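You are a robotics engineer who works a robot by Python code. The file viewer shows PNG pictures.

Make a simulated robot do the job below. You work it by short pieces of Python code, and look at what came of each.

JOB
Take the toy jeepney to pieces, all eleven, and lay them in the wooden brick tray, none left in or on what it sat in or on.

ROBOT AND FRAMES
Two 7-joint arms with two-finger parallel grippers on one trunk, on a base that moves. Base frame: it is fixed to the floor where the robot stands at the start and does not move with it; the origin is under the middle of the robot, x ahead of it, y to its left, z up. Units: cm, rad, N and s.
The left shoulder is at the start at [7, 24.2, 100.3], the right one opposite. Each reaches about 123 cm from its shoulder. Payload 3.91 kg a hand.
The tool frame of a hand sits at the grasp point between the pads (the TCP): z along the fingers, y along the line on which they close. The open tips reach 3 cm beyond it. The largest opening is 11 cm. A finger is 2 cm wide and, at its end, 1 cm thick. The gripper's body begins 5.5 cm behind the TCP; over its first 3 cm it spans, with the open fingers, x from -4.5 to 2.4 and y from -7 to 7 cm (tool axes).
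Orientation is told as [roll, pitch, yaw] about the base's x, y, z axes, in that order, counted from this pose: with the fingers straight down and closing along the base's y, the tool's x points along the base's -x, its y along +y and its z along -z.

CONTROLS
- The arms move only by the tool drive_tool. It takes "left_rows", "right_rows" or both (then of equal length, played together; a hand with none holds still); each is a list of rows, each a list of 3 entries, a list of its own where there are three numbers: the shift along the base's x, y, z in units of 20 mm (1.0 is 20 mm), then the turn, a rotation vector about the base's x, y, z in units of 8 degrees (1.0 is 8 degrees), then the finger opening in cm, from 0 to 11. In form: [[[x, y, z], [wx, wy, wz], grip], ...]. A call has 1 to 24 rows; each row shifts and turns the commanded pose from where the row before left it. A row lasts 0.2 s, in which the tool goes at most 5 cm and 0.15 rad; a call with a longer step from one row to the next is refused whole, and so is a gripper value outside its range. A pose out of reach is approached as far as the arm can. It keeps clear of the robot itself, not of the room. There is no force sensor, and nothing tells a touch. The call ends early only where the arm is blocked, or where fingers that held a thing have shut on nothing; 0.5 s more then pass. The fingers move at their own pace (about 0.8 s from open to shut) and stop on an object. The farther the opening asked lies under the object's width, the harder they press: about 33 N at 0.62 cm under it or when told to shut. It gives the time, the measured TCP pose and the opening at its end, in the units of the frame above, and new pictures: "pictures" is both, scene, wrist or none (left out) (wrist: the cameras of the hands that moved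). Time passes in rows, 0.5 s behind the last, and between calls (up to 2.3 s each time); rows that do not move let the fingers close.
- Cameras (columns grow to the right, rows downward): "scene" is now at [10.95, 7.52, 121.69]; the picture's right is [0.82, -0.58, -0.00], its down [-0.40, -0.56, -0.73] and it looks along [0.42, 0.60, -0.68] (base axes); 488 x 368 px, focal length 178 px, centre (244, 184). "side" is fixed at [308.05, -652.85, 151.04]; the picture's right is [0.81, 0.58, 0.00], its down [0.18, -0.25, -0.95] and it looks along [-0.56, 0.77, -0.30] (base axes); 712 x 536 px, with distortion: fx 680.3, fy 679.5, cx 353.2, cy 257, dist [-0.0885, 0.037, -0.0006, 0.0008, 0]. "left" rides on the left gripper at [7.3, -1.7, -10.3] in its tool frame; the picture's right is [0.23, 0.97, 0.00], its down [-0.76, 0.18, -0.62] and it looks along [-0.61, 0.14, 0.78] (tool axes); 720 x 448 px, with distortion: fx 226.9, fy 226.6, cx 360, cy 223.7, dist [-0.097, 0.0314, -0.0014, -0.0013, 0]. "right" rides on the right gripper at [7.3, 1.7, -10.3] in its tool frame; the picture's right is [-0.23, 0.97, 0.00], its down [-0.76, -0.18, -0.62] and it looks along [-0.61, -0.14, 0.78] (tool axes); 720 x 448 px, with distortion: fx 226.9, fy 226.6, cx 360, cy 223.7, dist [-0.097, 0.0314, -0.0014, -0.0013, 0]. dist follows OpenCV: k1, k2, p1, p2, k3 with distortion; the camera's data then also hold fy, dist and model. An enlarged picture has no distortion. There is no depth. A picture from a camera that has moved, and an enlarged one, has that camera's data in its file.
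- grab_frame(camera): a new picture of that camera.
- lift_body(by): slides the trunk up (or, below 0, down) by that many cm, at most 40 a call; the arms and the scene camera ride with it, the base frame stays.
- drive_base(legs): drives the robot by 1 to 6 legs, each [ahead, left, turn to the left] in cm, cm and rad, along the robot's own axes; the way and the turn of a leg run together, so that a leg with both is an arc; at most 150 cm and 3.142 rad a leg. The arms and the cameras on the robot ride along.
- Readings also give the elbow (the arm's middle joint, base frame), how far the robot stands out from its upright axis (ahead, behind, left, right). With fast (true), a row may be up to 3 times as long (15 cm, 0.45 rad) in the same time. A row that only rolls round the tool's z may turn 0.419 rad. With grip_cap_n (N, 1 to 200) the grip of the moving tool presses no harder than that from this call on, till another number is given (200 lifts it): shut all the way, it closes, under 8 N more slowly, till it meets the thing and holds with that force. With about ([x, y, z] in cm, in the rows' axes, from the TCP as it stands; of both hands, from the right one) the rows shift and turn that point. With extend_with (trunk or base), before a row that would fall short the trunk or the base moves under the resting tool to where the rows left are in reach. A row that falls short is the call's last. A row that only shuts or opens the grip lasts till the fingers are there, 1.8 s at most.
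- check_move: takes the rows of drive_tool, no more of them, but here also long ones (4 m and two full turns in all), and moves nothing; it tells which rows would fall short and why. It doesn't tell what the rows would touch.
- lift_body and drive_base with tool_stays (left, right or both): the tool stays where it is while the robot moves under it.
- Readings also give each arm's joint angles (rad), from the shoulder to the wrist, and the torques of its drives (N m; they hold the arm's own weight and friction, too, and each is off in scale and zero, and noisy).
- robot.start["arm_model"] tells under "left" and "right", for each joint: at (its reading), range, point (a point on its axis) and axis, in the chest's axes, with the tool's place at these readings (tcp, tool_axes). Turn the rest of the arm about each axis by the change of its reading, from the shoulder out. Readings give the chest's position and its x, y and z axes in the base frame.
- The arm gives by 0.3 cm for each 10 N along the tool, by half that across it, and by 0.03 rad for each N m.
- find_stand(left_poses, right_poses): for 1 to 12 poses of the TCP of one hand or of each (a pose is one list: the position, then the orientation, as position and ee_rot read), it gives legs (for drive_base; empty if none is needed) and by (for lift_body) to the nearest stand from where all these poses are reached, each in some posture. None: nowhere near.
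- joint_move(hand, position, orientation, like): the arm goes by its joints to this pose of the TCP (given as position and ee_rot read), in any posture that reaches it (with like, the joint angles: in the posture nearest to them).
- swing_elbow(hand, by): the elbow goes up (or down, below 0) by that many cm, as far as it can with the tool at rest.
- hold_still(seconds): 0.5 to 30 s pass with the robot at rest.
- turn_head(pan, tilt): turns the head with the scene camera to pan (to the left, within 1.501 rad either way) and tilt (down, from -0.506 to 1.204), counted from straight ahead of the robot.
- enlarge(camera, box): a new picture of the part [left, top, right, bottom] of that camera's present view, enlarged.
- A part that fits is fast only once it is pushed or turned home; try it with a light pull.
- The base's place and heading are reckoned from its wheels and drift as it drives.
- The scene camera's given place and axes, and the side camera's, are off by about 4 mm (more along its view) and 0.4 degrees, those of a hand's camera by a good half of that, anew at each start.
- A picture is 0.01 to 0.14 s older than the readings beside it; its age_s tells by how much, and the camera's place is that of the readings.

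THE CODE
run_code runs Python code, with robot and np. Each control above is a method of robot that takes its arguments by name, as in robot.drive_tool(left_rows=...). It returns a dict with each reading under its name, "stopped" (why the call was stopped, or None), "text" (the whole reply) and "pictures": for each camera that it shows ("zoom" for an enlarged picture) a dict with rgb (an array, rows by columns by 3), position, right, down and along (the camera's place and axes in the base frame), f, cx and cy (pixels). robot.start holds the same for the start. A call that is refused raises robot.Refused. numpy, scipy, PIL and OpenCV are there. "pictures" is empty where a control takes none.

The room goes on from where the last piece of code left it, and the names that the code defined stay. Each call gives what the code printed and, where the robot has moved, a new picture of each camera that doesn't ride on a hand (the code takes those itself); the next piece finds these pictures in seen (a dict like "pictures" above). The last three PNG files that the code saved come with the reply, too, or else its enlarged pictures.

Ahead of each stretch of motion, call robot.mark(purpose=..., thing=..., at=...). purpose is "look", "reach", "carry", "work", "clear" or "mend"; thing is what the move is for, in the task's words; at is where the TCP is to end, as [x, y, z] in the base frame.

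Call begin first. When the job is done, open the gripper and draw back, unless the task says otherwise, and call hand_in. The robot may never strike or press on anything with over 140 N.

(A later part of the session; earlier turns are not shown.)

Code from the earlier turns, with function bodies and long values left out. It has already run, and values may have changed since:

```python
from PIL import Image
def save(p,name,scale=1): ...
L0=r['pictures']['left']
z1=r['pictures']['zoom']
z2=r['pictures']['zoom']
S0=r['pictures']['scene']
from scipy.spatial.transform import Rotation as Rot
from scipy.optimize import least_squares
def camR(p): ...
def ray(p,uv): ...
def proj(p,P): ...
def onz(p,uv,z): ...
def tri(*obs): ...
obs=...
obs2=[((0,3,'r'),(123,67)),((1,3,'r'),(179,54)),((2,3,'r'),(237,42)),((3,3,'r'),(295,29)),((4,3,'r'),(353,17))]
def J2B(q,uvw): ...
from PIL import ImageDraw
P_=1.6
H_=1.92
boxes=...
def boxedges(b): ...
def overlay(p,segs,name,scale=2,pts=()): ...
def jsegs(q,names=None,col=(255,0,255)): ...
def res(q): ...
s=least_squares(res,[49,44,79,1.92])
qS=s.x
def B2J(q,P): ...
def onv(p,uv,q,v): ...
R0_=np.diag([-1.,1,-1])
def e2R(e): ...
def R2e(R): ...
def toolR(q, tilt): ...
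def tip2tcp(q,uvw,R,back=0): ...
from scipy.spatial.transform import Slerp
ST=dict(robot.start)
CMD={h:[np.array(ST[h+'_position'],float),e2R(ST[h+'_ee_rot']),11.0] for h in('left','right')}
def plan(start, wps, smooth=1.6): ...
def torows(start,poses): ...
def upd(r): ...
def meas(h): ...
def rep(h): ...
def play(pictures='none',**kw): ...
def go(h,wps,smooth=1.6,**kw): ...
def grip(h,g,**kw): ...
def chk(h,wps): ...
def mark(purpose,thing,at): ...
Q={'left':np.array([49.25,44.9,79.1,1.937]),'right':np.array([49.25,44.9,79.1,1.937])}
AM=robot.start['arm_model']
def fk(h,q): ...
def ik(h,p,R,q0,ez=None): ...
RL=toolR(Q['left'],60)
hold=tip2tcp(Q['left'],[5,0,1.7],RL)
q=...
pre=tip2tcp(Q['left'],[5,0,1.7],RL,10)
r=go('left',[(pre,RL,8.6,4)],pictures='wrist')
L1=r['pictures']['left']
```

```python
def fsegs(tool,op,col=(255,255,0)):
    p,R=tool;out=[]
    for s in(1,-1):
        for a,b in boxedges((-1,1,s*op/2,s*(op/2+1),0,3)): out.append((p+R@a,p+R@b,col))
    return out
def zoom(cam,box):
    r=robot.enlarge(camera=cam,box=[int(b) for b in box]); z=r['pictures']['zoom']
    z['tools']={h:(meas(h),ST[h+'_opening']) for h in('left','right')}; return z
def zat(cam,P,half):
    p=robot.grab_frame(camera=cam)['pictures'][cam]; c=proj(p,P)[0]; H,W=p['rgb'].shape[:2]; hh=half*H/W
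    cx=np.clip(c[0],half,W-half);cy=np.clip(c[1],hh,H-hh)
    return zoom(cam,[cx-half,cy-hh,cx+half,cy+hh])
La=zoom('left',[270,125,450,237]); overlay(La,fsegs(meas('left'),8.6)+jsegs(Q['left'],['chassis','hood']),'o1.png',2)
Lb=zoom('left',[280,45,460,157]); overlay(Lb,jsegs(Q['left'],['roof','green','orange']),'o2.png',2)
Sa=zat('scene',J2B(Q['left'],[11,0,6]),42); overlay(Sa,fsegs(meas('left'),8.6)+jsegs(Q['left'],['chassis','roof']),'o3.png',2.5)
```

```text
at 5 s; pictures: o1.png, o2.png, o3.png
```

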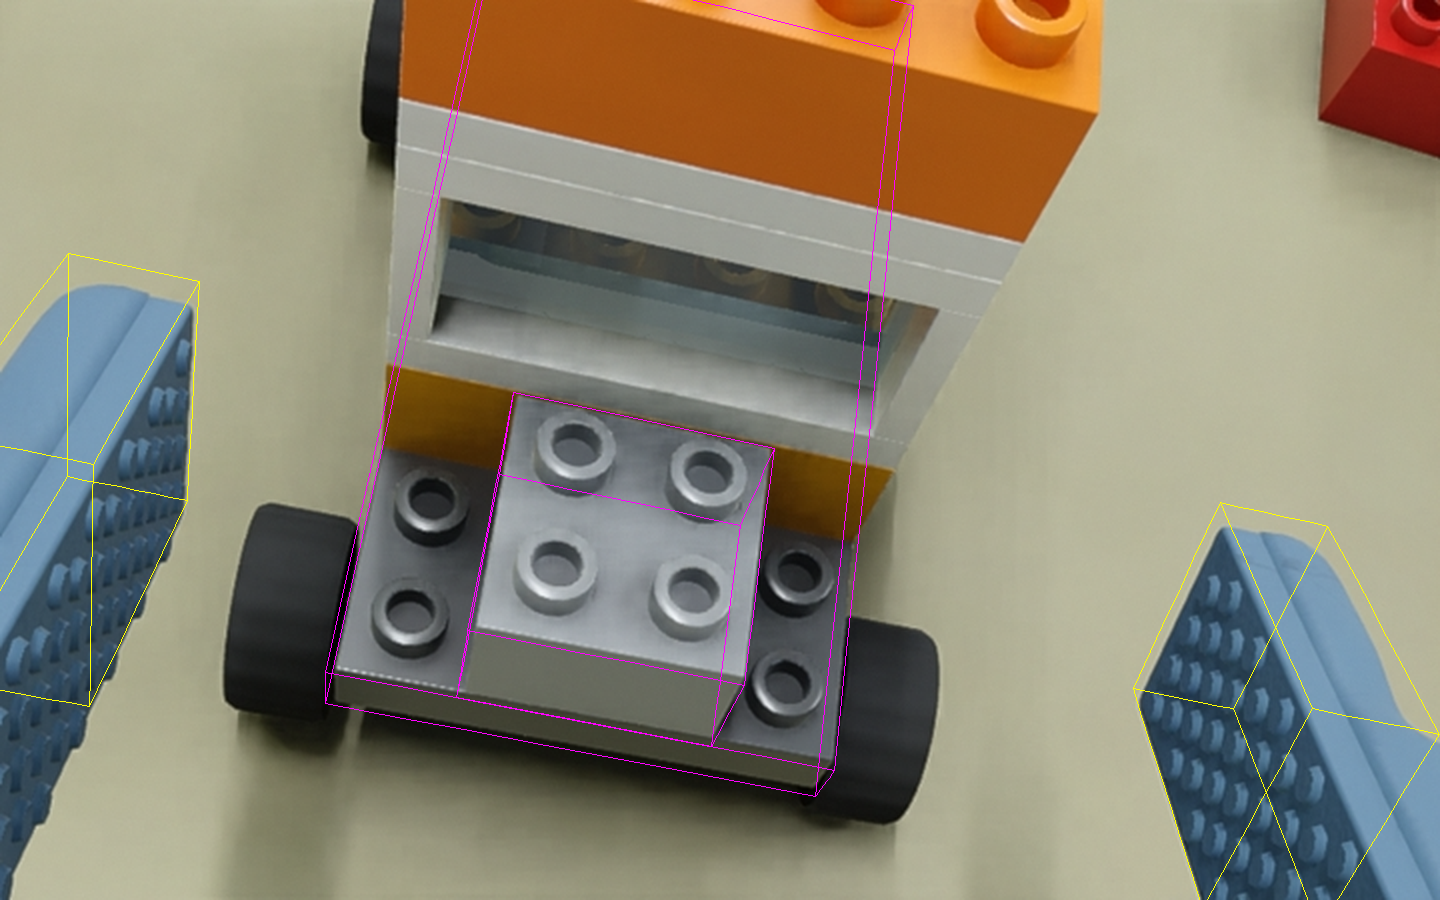

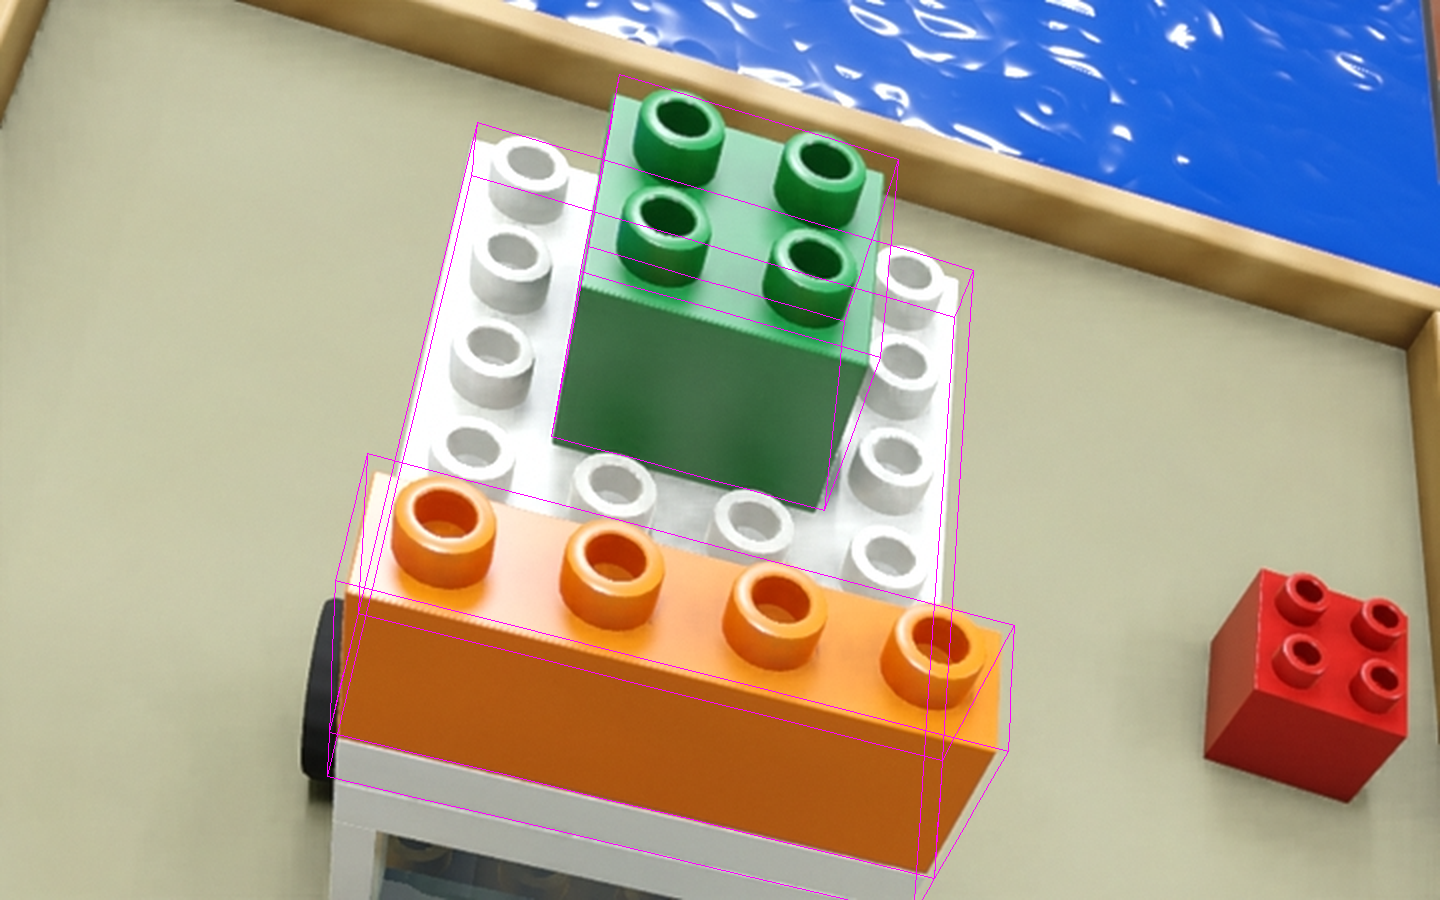

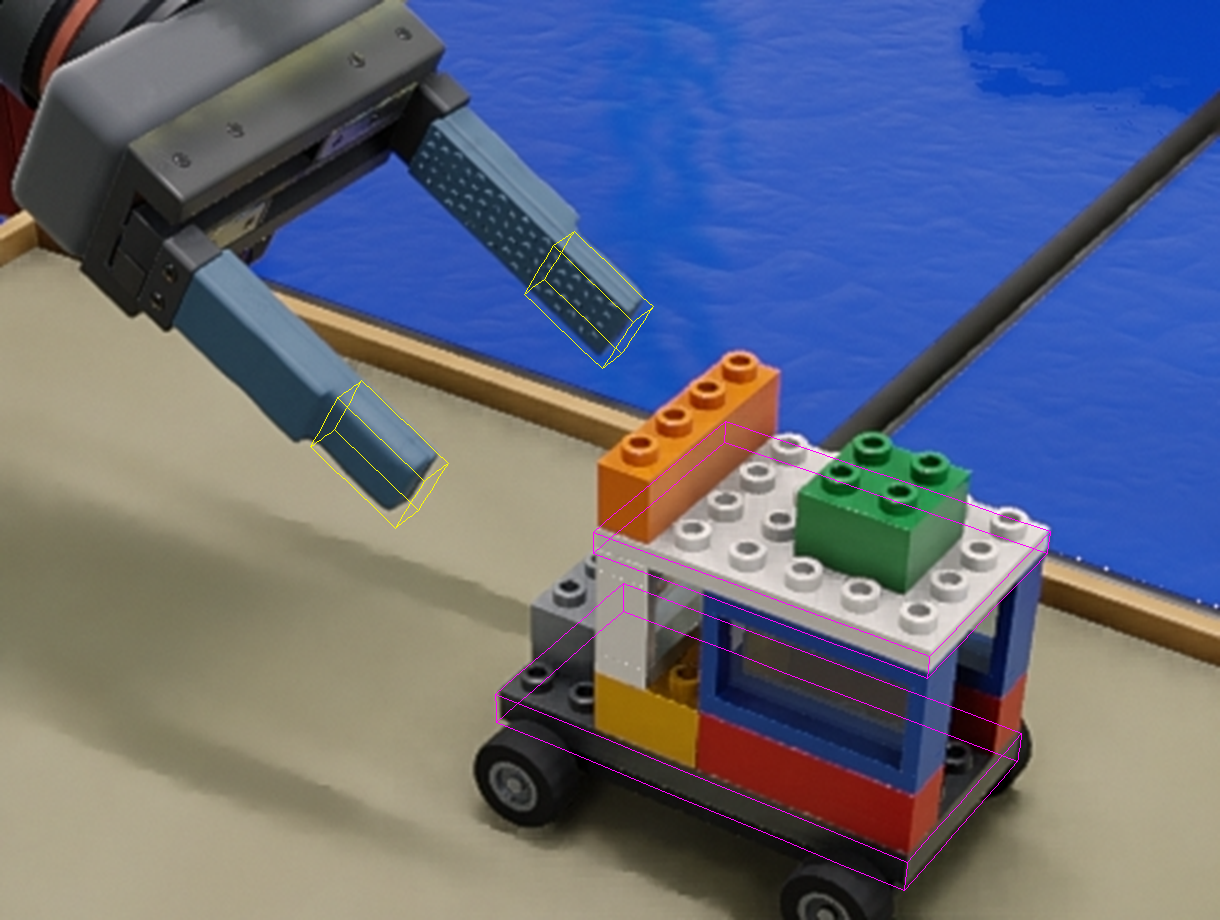

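```python
def corr(p,d):
    # camera with its mount corrected: d = shift (cam axes), rotvec (cam axes)
    R=camR(p);o=dict(p);o['position']=np.array(p['position'])+R.T@d[:3];R2=Rot.from_rotvec(d[3:]).as_matrix().T@R
    o['right'],o['down'],o['along']=R2;return o
def px(uv,sc): return (np.array(uv,float)+.5)/sc-.5
OB=[] # (camname,pic,kind,point,uv,sigma)
def addJ(cn,p,sc,lst,sig=1.0):
    for P,uv in lst: OB.append((cn,p,'J',P,px(uv,sc),sig))
def addF(cn,p,sc,h,lst,sig=1.5):
    for P,uv in lst: OB.append((cn,p,h,P,px(uv,sc),sig))
g=.015
addJ('left',La,2,[((9.6+g,-1.6+g,1.92,0),(516,394)),((9.6+g,1.6-g,1.92,0),(773,447)),((12.8-g,-1.6+g,1.92,0),(477,627)),((12.8-g,1.6-g,1.92,0),(745,677)),((12.8-g,-3.2+g,0,0),(336,667)),((12.8-g,3.2-g,0,0),(830,763)),
((9.6-g,-3.2+g,1.92,0),(387,364)),((9.6-g,3.2-g,1.92,0),(893,471)),((9.6-g,-3.2+g,6.4,0),(401,98)),((9.6-g,3.2-g,6.4,0),(1024,243)),((9.6-g,3.2-g,8.32,0),(1098,112)),
((10.4,-.8,1.92,1),(576,447)),((10.4,.8,1.92,1),(709,474)),((12,-.8,1.92,1),(556,566)),((12,.8,1.92,1),(692,592))])
addJ('left',Lb,2,[((1.6+g,-1.6+g,8.32,0),(616,94)),((1.6+g,1.6-g,8.32,0),(884,175)),((4.8-g,-1.6+g,8.32,0),(582,285)),((4.8-g,1.6-g,8.32,0),(868,362)),((4.8-g,-1.6+g,6.4,0),(554,441)),((4.8-g,1.6-g,6.4,0),(816,512)),
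((g,-3.2+g,6.4,0),(477,141)),((g,3.2-g,6.4,0),(958,279)),((8+g,-3.2+g,8.32,0),(376,472)),((8+g,3.2-g,8.32,0),(1001,632)),((9.6-g,-3.2+g,8.32,0),(347,592)),((9.6-g,3.2-g,8.32,0),(996,751)),
((8.8,-2.4,8.32,1),(445,514)),((8.8,2.4,8.32,1),(938,640)),((.8,-2.4,6.4,1),(530,163)),((.8,2.4,6.4,1),(910,272))])
addJ('scene',z1,2,[(((i+.5)*P_,(1.5-j)*P_,6.4+(H_ if l=='g' else 0),1),uv) for (i,j,l),uv in obs],0.7)
addJ('scene',z1,2.5,[((g,3.2-g,0,0),(760,724)),((g,3.2-g,1.92,0),(770,650)),((9.6-g,3.2-g,0,0),(364,565)),((9.6-g,3.2-g,1.92,0),(365,496)),((6.4,3.2-g,1.92,0),(497,548)),((9.6-g,3.2-g,8.32,0),(365,232)),((g,-3.2+g,6.4,0),(938,311))],0.7)
addJ('left',z2,1,[(((i+.5)*P_,(1.5-j)*P_,6.4,1),uv) for (i,j,l),uv in obs2],4)
addF('left',La,2,'left',[((1,-1),(193,303)),((1,1),(1225,525)),((-1,1),(1139,703))])
addF('scene',Sa,2.5,'left',[((1,-1),(627,317)),((-1,-1),(600,356)),((1,1),(437,455))])
def unpack(x): return dict(q=x[:4],left=x[4:10],scene=x[10:16],right=x[16:22],L=x[22],sh=x[23],sc=x[24],fw=x[25])
def bres(x):
    m=unpack(x);o=[]
    for cn,p,kind,P,uv,sig in OB:
        if kind=='J': X=J2B(m['q'],np.array(P[:3])*m['sc']+[0,0,P[3]*m['sh']])
        else:
            (tp,tR),op=p['tools'][kind]; X=tp+tR@np.array([P[0]*m['fw'],P[1]*op/2,m['L']])
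        o+=list((proj(corr(p,m[cn]),X)[0]-uv)/sig)
    hs=np.array([.2,.2,.25,.004,.004,.004])
    return np.r_[o,m['left']/hs,m['right']/hs,m['scene']/np.array([.35,.35,.6,.007,.007,.007]),(m['L']-3)/.3,(m['sh']-.4)/.1,(m['sc']-1)/.01,(m['fw']-1)/.1]
x0=np.r_[Q['left'],np.zeros(18),3,.4,1,1]
s=least_squares(bres,x0);M=unpack(s.x);xb=s.x;print(M,s.fun.std(),np.abs(s.fun).max()); print(np.sqrt(np.diag(np.linalg.inv(s.jac.T@s.jac))))
print(s.fun[:2*len(OB)].reshape(-1,2)[-11:])
```

```text
{'q': array([49.378, 44.737, 79.003,  1.943]), 'left': array([-0.028, -0.234,  0.205,  0.001,  0.001,  0.003]), 'scene': array([ 0.228, -0.132,  0.484, -0.006,  0.001, -0.   ]), 'right': array([ 0., -0., -0.,  0., -0., -0.]), 'L': np.float64(3.114375485160527), 'sh': np.float64(0.3942480944111149), 'sc': np.float64(0.984745238798919), 'fw': np.float64(0.9629246347016883)} 0.8319441695452363 2.4977906397567153
[0.049 0.067 0.068 0.002 0.031 0.056 0.086 0.001 0.001 0.002 0.213 0.2   0.24  0.003 0.003 0.002 0.2   0.2   0.25  0.004 0.004 0.004 0.095 0.01
 0.003 0.018]
[[ 0.345 -0.186]
 [ 0.405  0.036]
 [ 0.113 -0.023]
 [-0.032  0.137]
 [-0.025  0.013]
 [ 0.61   0.577]
 [-0.77  -0.555]
 [-0.216 -0.106]
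 [-0.134 -1.722]
 [-0.977 -0.045]
 [ 0.547 -0.419]]
at 5 s; pictures: none, as the robot has not moved
```

```python
Q['left']=M['q'].copy();Q['right']=M['q'].copy()
RV=toolR(Q['right'],0); pR=tip2tcp(Q['right'],[3.15,0,14.5],RV)
q1,e,el=ik('right',pR,RV,np.array([1.8,0,-1.34,1.3,1.66,-1.6,-.4]),ez=115); print(q1,e,el)
q0=np.array(ST['right_joint angles'])
for t in np.linspace(0,1,11):
    p,R,pts=fk('right',q0+(q1-q0)*t); a=np.array(ST['right_position']); d=(pR-a)/np.linalg.norm(pR-a)
    print(round(t,1),B2J(Q['right'],p+3*R[:,2])[0],np.linalg.norm(np.cross(p-a,d)).round(1))
chk('right',[(pR,RV)])
```

```text
[ 1.862 -0.355 -1.526  1.399  1.852 -1.56  -0.185] 2.922513896909327e-05 [ 54.024  -2.038 114.998]
0.0 [-41.637 -23.657  29.559] 1.5
0.1 [-26.899 -22.94   30.711] 7.0
0.2 [-14.087 -20.719  35.444] 14.7
0.3 [ -4.825 -19.213  41.951] 22.6
0.4 [  0.837 -19.895  47.439] 28.9
0.5 [  3.956 -22.549  49.23 ] 32.2
0.6 [  5.779 -25.259  45.913] 31.8
0.7 [  6.953 -25.373  38.037] 27.6
0.8 [  7.286 -20.922  28.014] 20.4
0.9 [  6.14  -11.794  19.196] 10.8
1.0 [ 3.15 -0.   14.5 ] 0.0
right hand would fall short: row 1 (row 1: joint 7 at its end (1 is at the shoulder); short by 10.2 cm and 0.367 rad; another posture of the arm reaches the last pose; with extend_with the robot looks for a place from which the rows are in reach)
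at 5 s; pictures: scene, side
```

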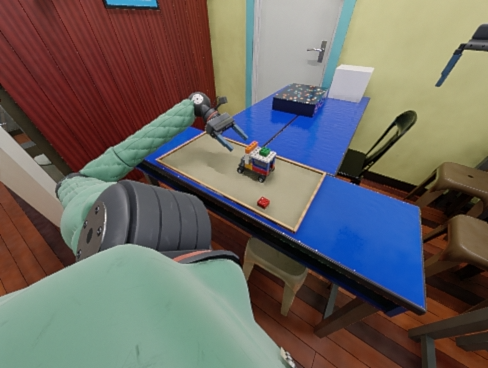

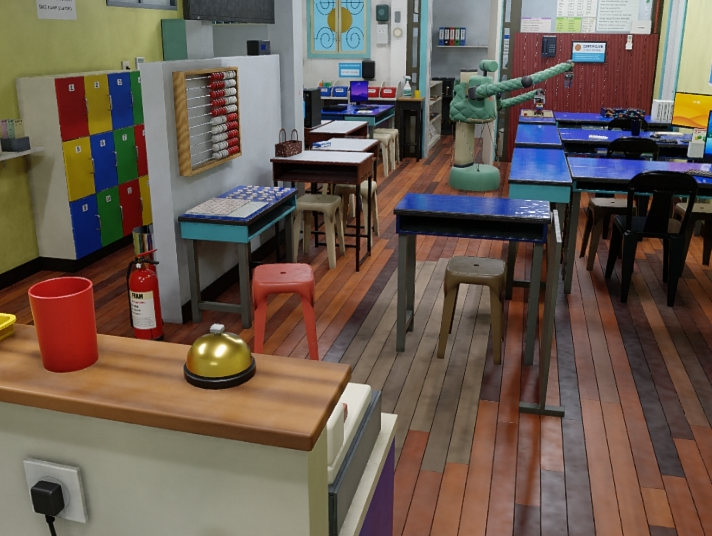

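```python
mark('reach','green brick on the jeepney roof',tip2tcp(Q['right'],[3.15,0,7],RV))
try:
    r=robot.joint_move(hand='right',position=[float(x) for x in pR],orientation=[float(x) for x in R2e(RV)],like=[float(x) for x in q1]); upd(r); print(r['text'])
    CMD['right']=[pR,RV,11.0]; rep('right'); rep('left')
    R1=robot.grab_frame(camera='right')['pictures']['right']; overlay(R1,jsegs(Q['right'],['roof','green']),'o1.png',2)
except robot.Refused as e: print('refused',e)
```

```text
time: 11.5
left_position: [43.23, 59.91, 87.62]
left_ee_rot: [0.006, 1.046, 1.946]
left_opening: 8.6
left_joint angles: [2.368, 2.135, -2.065, 2.096, 2.255, -1.452, 2.087]
left_joint torques: [0.64, -30.67, 18.49, 2.59, 1.11, -0.11, 0.03]
left_elbow: [-9.93, 72.01, 80.2]
right_position: [48.19, 47.77, 96.48]
right_ee_rot: [-0.002, 0.002, 1.948]
right_opening: 10.98
right_joint angles: [1.836, -0.342, -1.484, 1.431, 1.81, -1.597, -0.161]
right_joint torques: [53.25, 10.59, 24.2, -3.02, 0.34, -0.43, 0.15]
right_elbow: [55.03, -2.71, 113.83]
trunk travel left (down, up): [-44.8, 49.2]
robot x, y, heading: [0.26, -0.28, 0.005]
stands out: [64.0, 27.0, 82.6, 32.3]
chest position: [0.5, 0.82, 100.25]
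chest axes: [[1.0, 0.0, -0.0055], [0.0, 1.0, -0.0074], [0.0055, 0.0074, 1.0]]
head pan, tilt: [0.956, 0.742]
right t 11.5 tip uvw [ 3.251 -0.003 14.477] err [-0.042  0.098 -0.023] rot err [-0.001 -0.003  0.005] open 10.98 
   q [ 1.836 -0.342 -1.484  1.431  1.81  -1.597 -0.161] tau [53.25 10.59 24.2  -3.02  0.34 -0.43  0.15] elbow [55.03, -2.71, 113.83] chest z 100.25
left t 11.5 tip uvw [13.773  0.217  7.113] err [-0.198 -0.17   0.32 ] rot err [0.    0.003 0.004] open 8.6 
   q [ 2.368  2.135 -2.065  2.096  2.255 -1.452  2.087] tau [  0.64 -30.67  18.49   2.59   1.11  -0.11   0.03] elbow [-9.93, 72.01, 80.2] chest z 100.25
at 11 s; pictures: scene, side, o1.png
```

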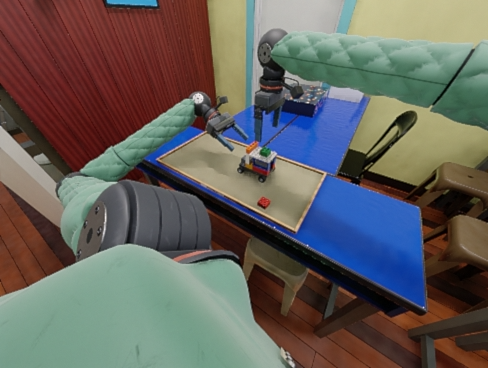

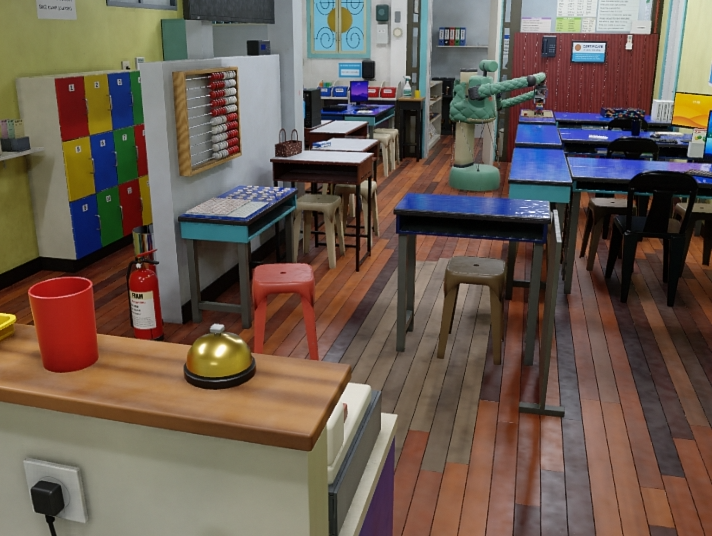

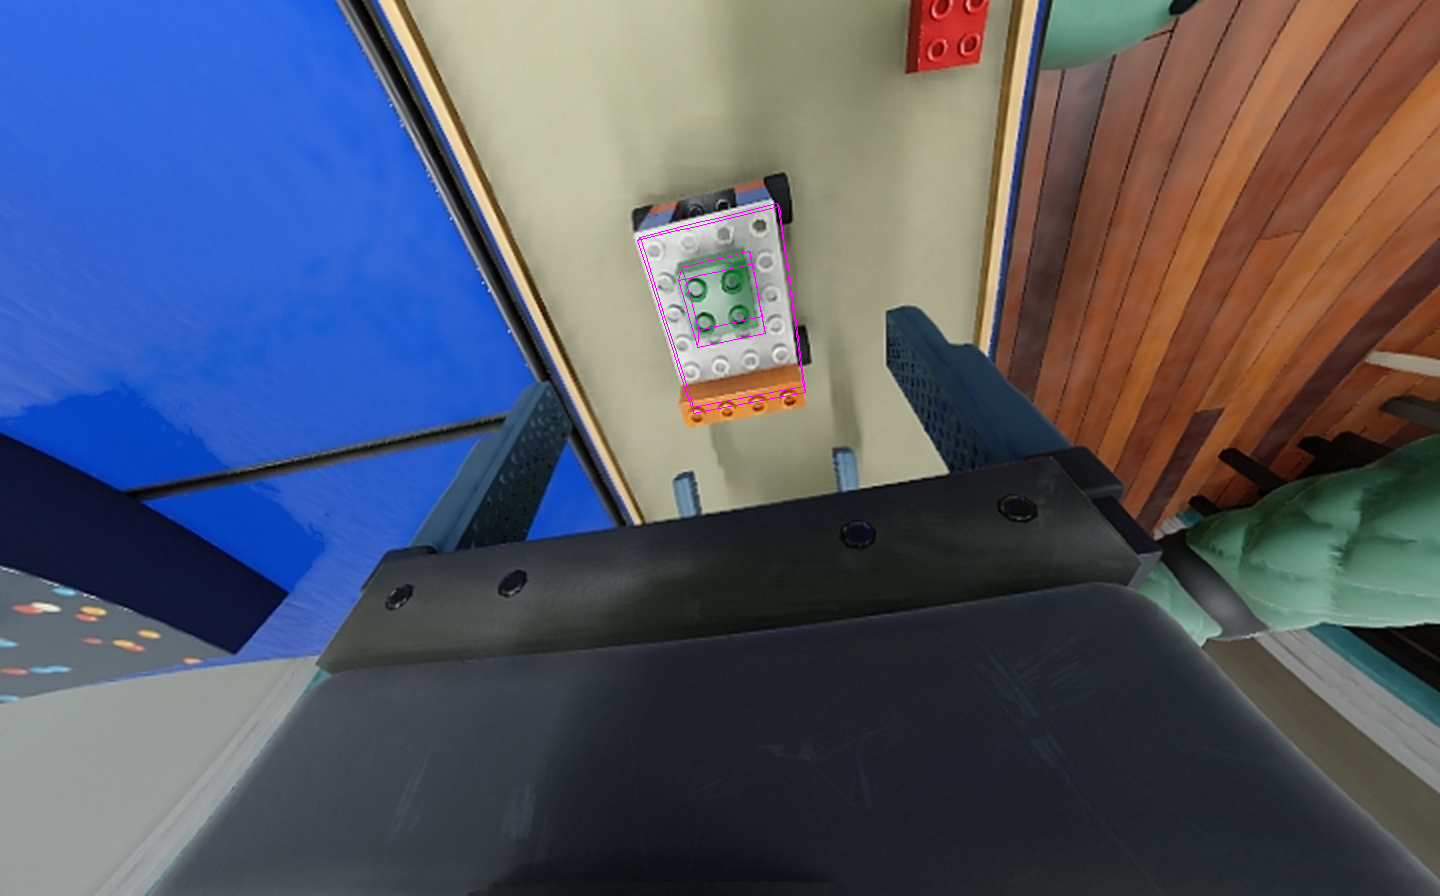

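```python
Ra=zoom('right',[265,80,465,205]); save(Ra,'o1.png',2)
Rb=zoom('right',[265,140,465,265]); overlay(Rb,fsegs(meas('right'),10.98)+fsegs(meas('left'),8.6),'o2.png',2)
Sb=zat('scene',J2B(Q['left'],[7,0,9]),42); overlay(corr(Sb,M['scene']),fsegs(meas('left'),8.6)+fsegs(meas('right'),10.98)+jsegs(Q['left'],['chassis','roof']),'o3.png',2.5)
```

```text
at 11 s; pictures: o1.png, o2.png, o3.png
```

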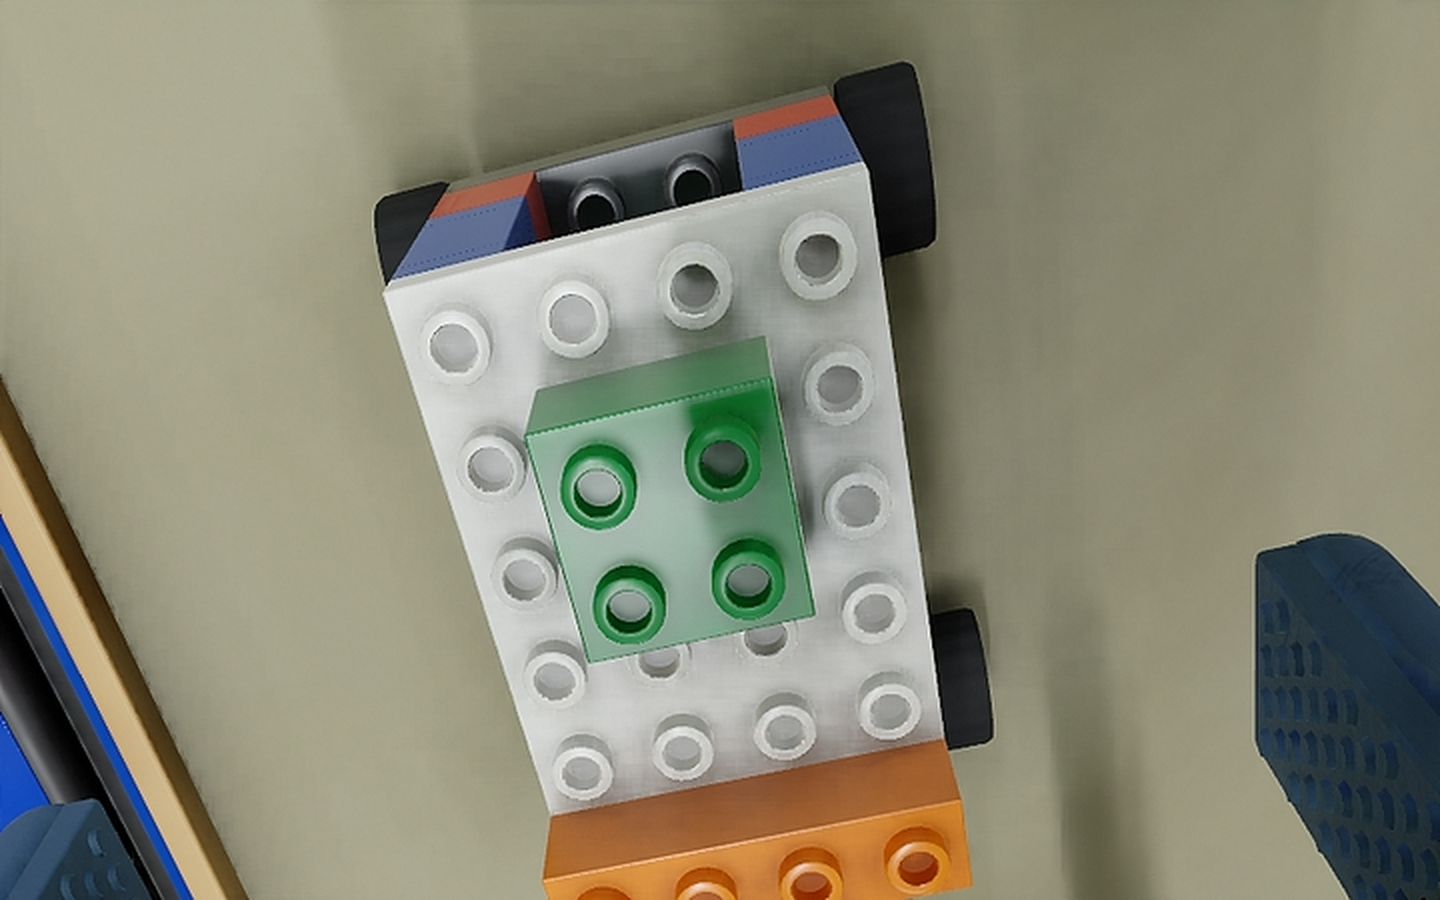

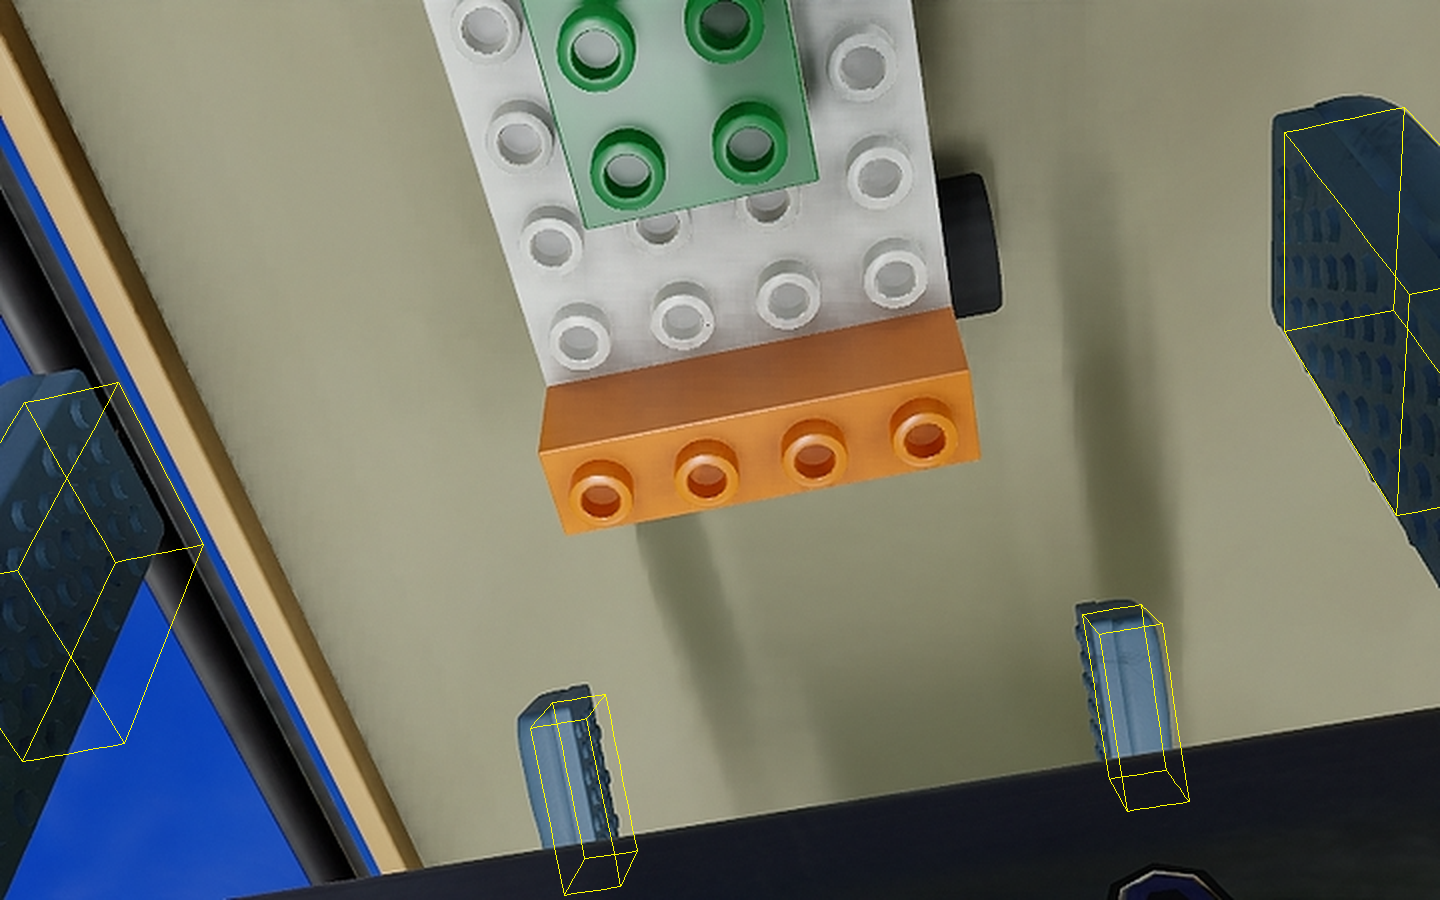

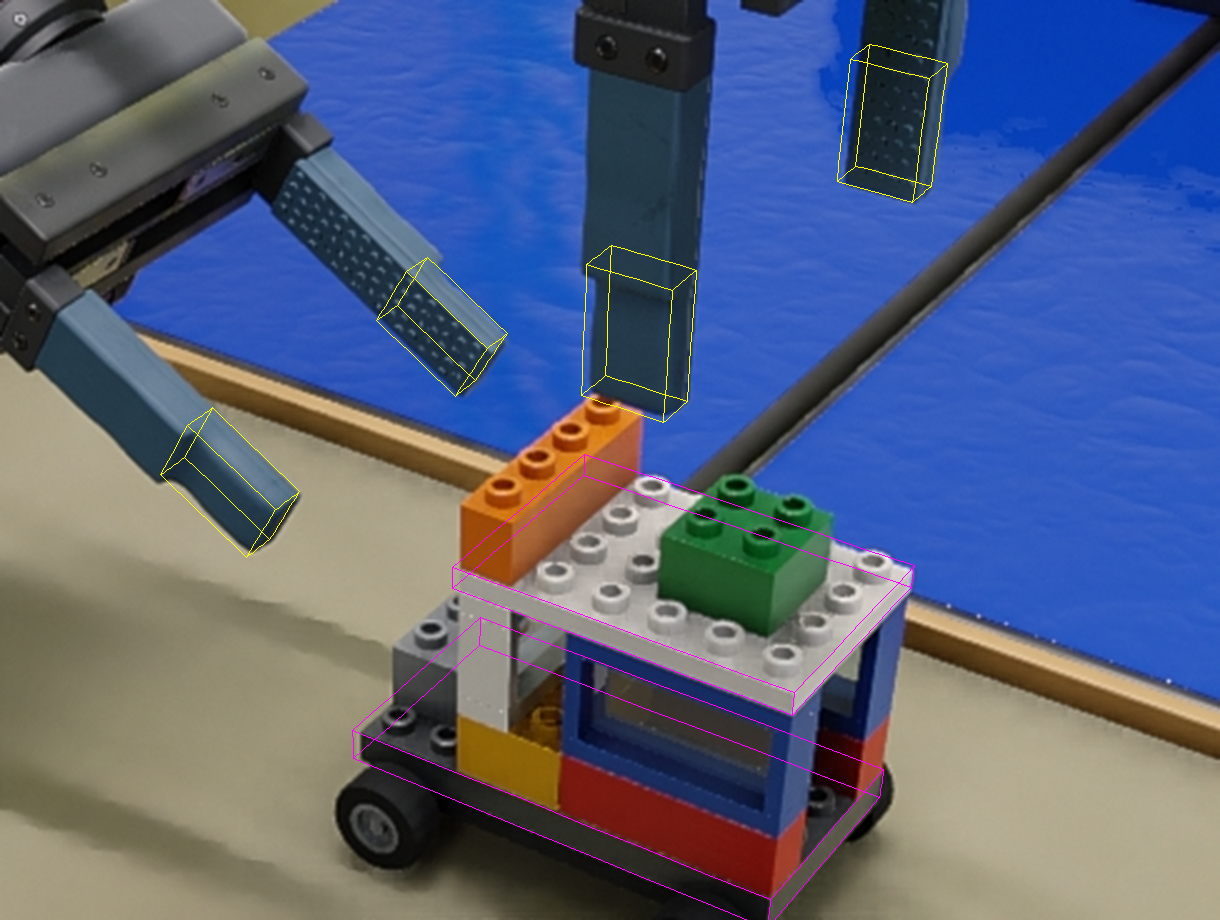

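```python
addJ('right',Ra,2,[((g,-3.2+g,6.4,0),(385,292)),((g,3.2-g,6.4,0),(868,169)),((g,-3.2+g,0,0),(446,192)),((g,3.2-g,0,0),(831,95)),((g,1.6+g,0,0),(735,121)),((g,-1.6-g,0,0),(535,172)),
((1.6+g,-1.6+g,8.32,0),(526,435)),((1.6+g,1.6-g,8.32,0),(772,377)),((4.8-g,-1.6+g,8.32,0),(589,661)),((4.8-g,1.6-g,8.32,0),(814,614)),((1.6+g,1.6-g,6.4,0),(766,336)),((1.6+g,-1.6+g,6.4,0),(537,389)),
((2.4,-.8,8.32,1),(598,491)),((2.4,.8,8.32,1),(723,463)),((4,-.8,8.32,1),(629,609)),((4,.8,8.32,1),(748,583)),((7.2,-2.4,6.4,1),(583,772)),((7.2,2.4,6.4,1),(890,711)),((.8,-2.4,6.4,1),(453,348)),((.8,2.4,6.4,1),(818,259))])
addJ('right',Rb,2,[((8+g,-3.2+g,8.32,0),(539,453)),((8+g,3.2-g,8.32,0),(969,369)),((9.6-g,-3.2+g,8.32,0),(565,534)),((9.6-g,3.2-g,8.32,0),(980,459)),((8+g,-3.2+g,6.4,0),(548,388)),((8+g,3.2-g,6.4,0),(951,306))])
addF('right',Rb,2,'right',[((1,1),(1273,114)),((-1,1),(1274,318)),((1,-1),(82,367)),((-1,-1),(166,533))])
addF('right',Rb,2,'left',[((-1,1),(1076,604)),((-1,-1),(590,684))],2)
addF('scene',Sb,2.5,'right',[((1,-1),(914,200)),((-1,-1),(845,182)),((1,1),(689,405))])
addJ('scene',Sb,2.5,[((8.8,2.4,8.32,1),(503,488)),((8.8,-2.4,8.32,1),(603,406)),((.8,2.4,6.4,1),(783,655)),((.8,-2.4,6.4,1),(874,563)),((12,2.4,0,1),(398,715)),((12,.8,1.92,1),(430,629))],.7)
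def bres(x):
    m=unpack(x);o=[]
    for cn,p,kind,P,uv,sig in OB:
        if kind=='J':
            a=np.array(P[:2],float); n=np.round(a/.8)*.8; a=n*m['sc']+np.sign(np.round(a-n,4))*x[26]
            X=J2B(m['q'],[a[0],a[1],P[2]*x[27]+P[3]*m['sh']+(x[28] if P[2]>6 else 0)])
        else:
            (tp,tR),op=p['tools'][kind]; X=tp+tR@np.array([P[0]*m['fw'],P[1]*(op/2+x[29]),m['L']])
        o+=list((proj(corr(p,m[cn]),X)[0]-uv)/sig)
    hs=np.array([.2,.2,.25,.004,.004,.004])
    return np.r_[o,m['left']/hs,m['right']/hs,m['scene']/np.array([.35,.35,.6,.007,.007,.007]),(m['L']-3)/.1,(m['sh']-.4)/.1,(m['sc']-1)/.02,(m['fw']-1)/.1,x[26]/.05,(x[27]-1)/.02,x[28]/.1,x[29]/.1]
s=least_squares(bres,np.r_[xb[:26],.015,1,0,0]);M=unpack(s.x);xb=s.x;print(M,xb[26:],s.fun.std(),np.abs(s.fun).max()); print(np.sqrt(np.diag(np.linalg.inv(s.jac.T@s.jac))))
print(s.fun[2*len(OB):])
q=M['q']
L1c=corr(L1,M['left']);S0c=corr(S0,M['scene']);R1c=corr(R1,M['right']);Lbc=corr(Lb,M['left'])
X=tri((L1c,px((563,55),2)),(S0c,(651/2,345/2)),(corr(L0,M['left']),(190,112)));print('rim corner',X,B2J(q,X[0]))
X=tri((Lbc,px((1204,758),2)),(R1c,px((906,73),2)));print('red brick bottom',X,B2J(q,X[0]))
zf=q[2]-3.1
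for uv in [(573,73),(922,176),(413,460),(960,540)]: print('floor edge',B2J(q,onz(L1c,px(uv,2),zf)))
for uv in [(1204,758),(1349,801)]: print('loose',B2J(q,onz(Lbc,px(uv,2),zf)))
for uv in [(1262,569),(1408,610),(1255,693),(1407,734)]: print('loose top',B2J(q,onz(Lbc,px(uv,2),zf+1.9)))
```

```text
{'q': array([49.351, 44.74 , 79.018,  1.942]), 'left': array([-0.037, -0.18 ,  0.107,  0.   ,  0.002,  0.004]), 'scene': array([ 0.132, -0.062,  0.352, -0.004,  0.001, -0.   ]), 'right': array([ 0.251,  0.081,  0.265, -0.001, -0.   , -0.002]), 'L': np.float64(3.015228081979467), 'sh': np.float64(0.3927269156899881), 'sc': np.float64(0.9906041998255843), 'fw': np.float64(0.9790081095647829)} [0.041 0.983 0.037 0.033] 0.6329833142847527 2.122418074712717
[0.017 0.025 0.031 0.001 0.029 0.033 0.072 0.001 0.001 0.001 0.171 0.167 0.215 0.003 0.002 0.002 0.036 0.04  0.072 0.002 0.002 0.001 0.045 0.01
 0.003 0.012 0.004 0.006 0.03  0.02 ]
[-0.187 -0.902  0.428  0.056  0.496  0.892  1.256  0.407  1.061 -0.327 -0.087 -0.531  0.378 -0.176  0.586 -0.642  0.17  -0.049  0.152 -0.073 -0.47
 -0.21   0.82  -0.85   0.365  0.331]
rim corner (array([68.344, 33.41 , 76.846]), [0.17, 0.05, 0.13]) [[-17.449 -13.588  -2.172]]
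red brick bottom (array([39.451, 37.45 , 75.838]), [0.01, 0.01]) [[-3.201 11.871 -3.18 ]]
floor edge [[-17.184 -13.005  -3.1  ]]
floor edge [[-16.808  17.309  -3.1  ]]
floor edge [[ 15.663 -13.022  -3.1  ]]
floor edge [[15.234 17.32  -3.1  ]]
loose [[-3.117 11.837 -3.1  ]]
loose [[-2.95 14.93 -3.1 ]]
loose top [[-6.109 12.035 -1.2  ]]
loose top [[-6.072 15.115 -1.2  ]]
loose top [[-2.939 11.79  -1.2  ]]
loose top [[-2.899 14.873 -1.2  ]]
at 11 s; pictures: none, as the robot has not moved
```

```python
Q['left']=M['q'].copy();Q['right']=M['q'].copy()
SC=M['sc'];HS=xb[27]
boxes0=dict(boxes)
boxes={k:(b[0]*SC+.04,b[1]*SC-.04,b[2]*SC+.04,b[3]*SC-.04,b[4]*HS+(.04 if b[4]>6 else 0),b[5]*HS+(.04 if b[5]>6 else 0)) for k,b in boxes0.items()}
FLOOR=-3.15
def sync(h): CMD[h][0]=meas(h)[0]
def T(h,uvw,tilt,back=0):
    R=toolR(Q[h],tilt); return tip2tcp(Q[h],uvw,R,back),R
sync('left')
pl=plan(CMD['left'],[(*T('left',[4.95,0,1.6],60,7),8.2,2),(*T('left',[4.95,0,1.6],60),8.2,1.6)])
pr=plan(CMD['right'],[(*T('right',[3.17,0,10],0),4.8,1.4),(*T('right',[3.17,0,7.0],0),4.8,1.0)])
mark('reach','green brick on the jeepney roof; left hand steadies the cabin',pr[-1][0])
play(left=pl,right=pr)
def look(names,center=(6,0,4),sc_half=42,hands=('left','right'),half=120):
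    global ZZ
    ZZ={}
    f=fsegs(meas('left'),ST['left_opening'])+fsegs(meas('right'),ST['right_opening'])
    c=J2B(Q['right'],center)
    for i,cam in enumerate(('scene',)+tuple(hands)):
        z=zat(cam,c,sc_half if cam=='scene' else half); ZZ[cam]=z
        overlay(corr(z,M[cam]),(jsegs(Q['right'],names) if names else []),'o%d.png'%i,2 if cam=='scene' else 1.5)
look(['roof'])
```

```text
left t 13.5 tip uvw [ 4.853 -0.018  1.609] err [ 0.058 -0.083  0.012] rot err [-0.     0.004 -0.   ] open 8.2 
   q [ 2.374  2.087 -2.257  2.192  2.171 -1.234  2.096] tau [  3.13 -29.    16.44   1.33   0.89   0.03  -0.03] elbow [-8.02, 72.74, 81.17] chest z 100.17
right t 13.5 tip uvw [3.088 0.05  6.952] err [-0.021 -0.084 -0.048] rot err [-0.004 -0.001 -0.002] open 4.77 
   q [ 1.77  -0.347 -1.567  1.463  1.758 -1.525 -0.134] tau [53.    8.1  24.89 -2.98  0.49 -0.21  0.15] elbow [55.47, -2.18, 109.82] chest z 100.17
at 13 s; pictures: scene, side, o0.png, o1.png, o2.png
```

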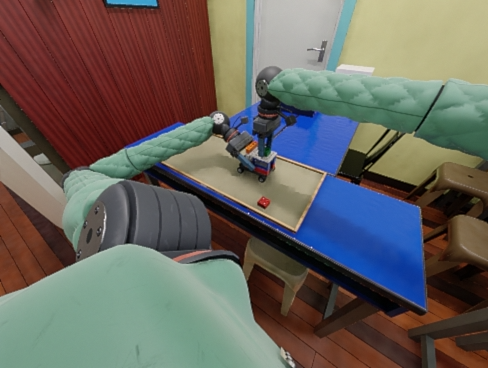

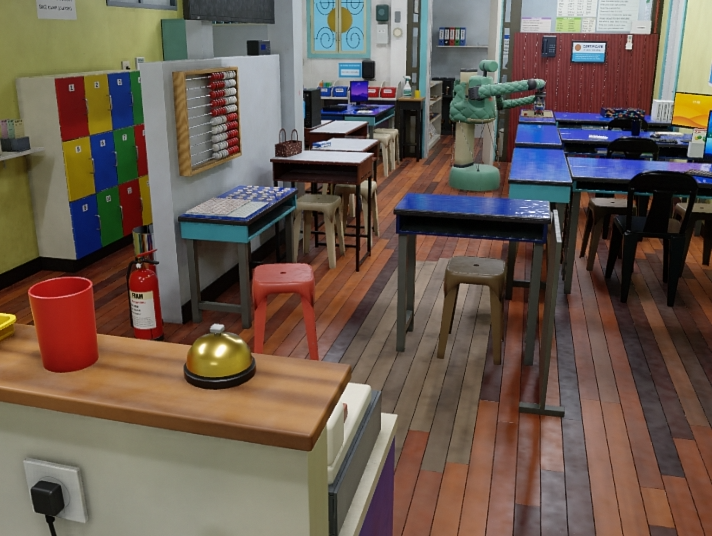

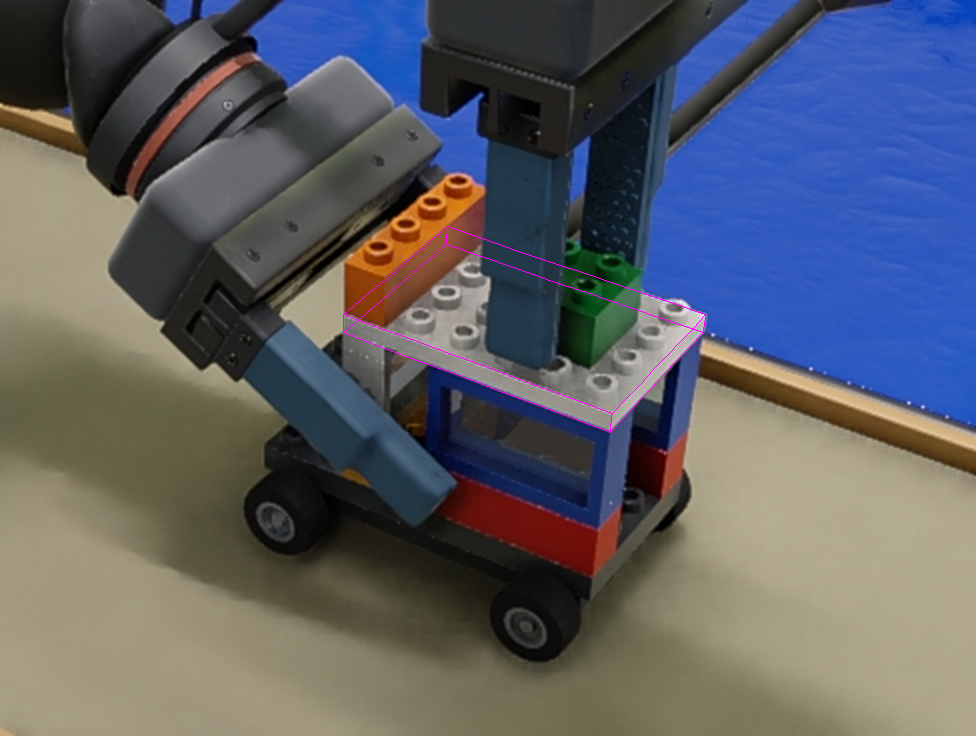

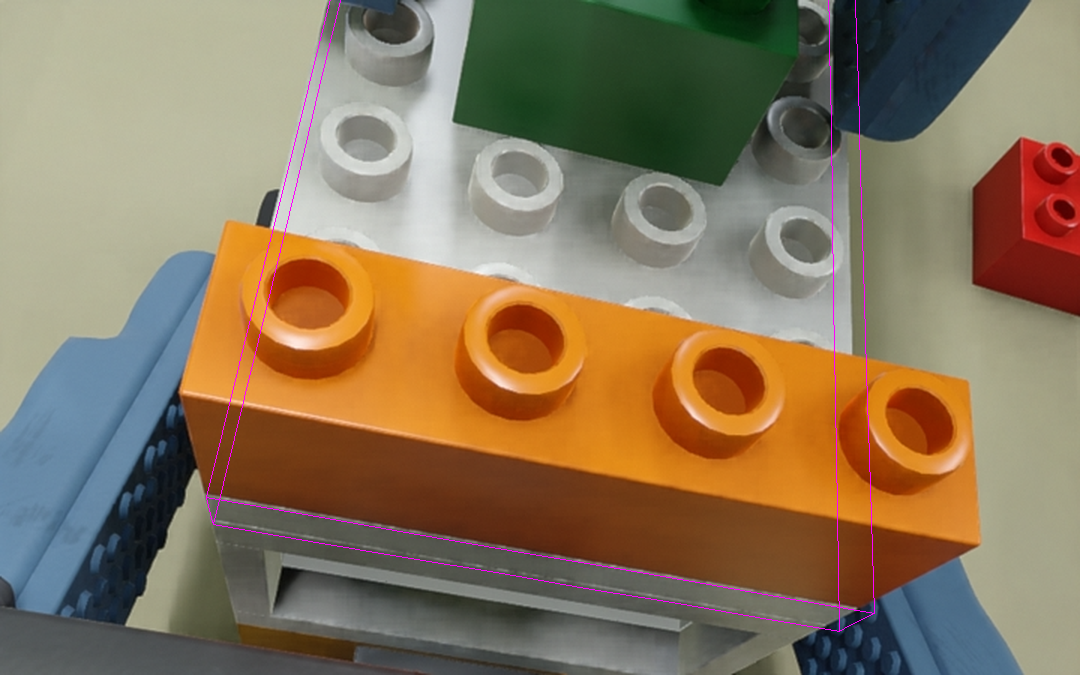

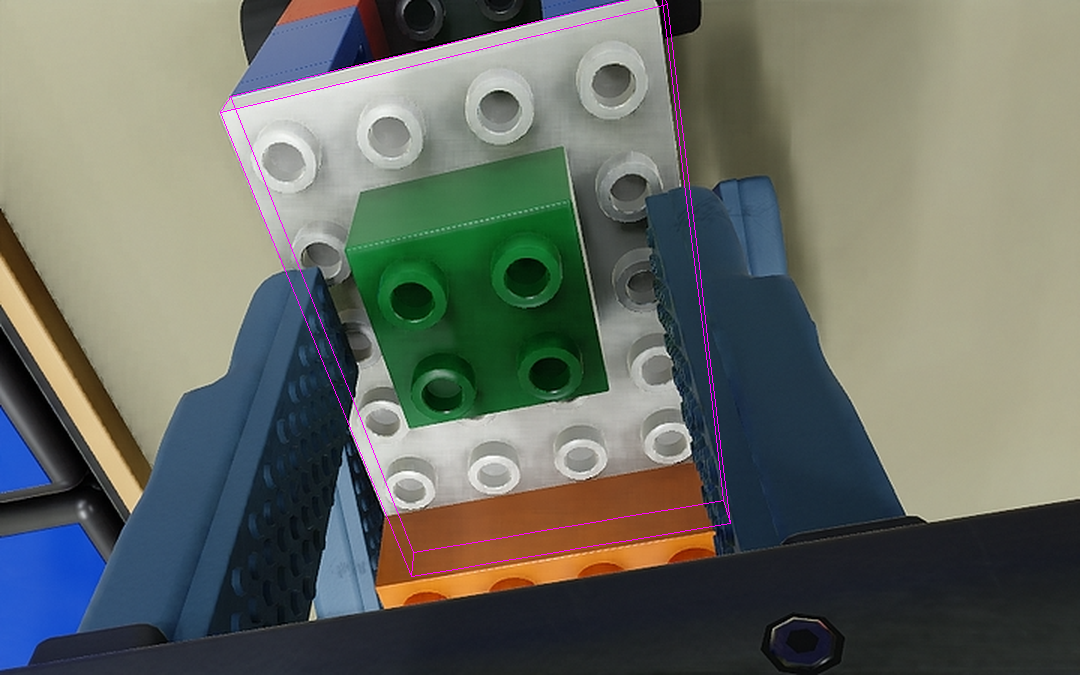

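```python
mark('reach','green brick on the jeepney roof; left hand steadies the cabin',CMD['right'][0])
play(left=[[CMD['left'][0],CMD['left'][1],0]],right=[[CMD['right'][0],CMD['right'][1],0]],grip_cap_n=25)
look(['roof'],half=150)
```

```text
left t 15.0 tip uvw [ 4.958 -0.009  1.749] err [0.018 0.007 0.162] rot err [ 0.004  0.004 -0.003] open 6.37 
   q [ 2.372  2.087 -2.253  2.192  2.169 -1.232  2.094] tau [  1.34 -28.7   16.64   1.5    0.62  -0.27   0.08] elbow [-7.97, 72.41, 81.15] chest z 100.17
right t 15.0 tip uvw [ 3.163 -0.1    7.022] err [0.089 0.046 0.022] rot err [-0.006 -0.002 -0.002] open 3.04 
   q [ 1.77  -0.347 -1.567  1.459  1.756 -1.527 -0.136] tau [55.39  7.98 27.32 -2.    0.28 -0.01 -0.17] elbow [55.71, -2.16, 110.11] chest z 100.17
at 15 s; pictures: scene, side, o0.png, o1.png, o2.png
```

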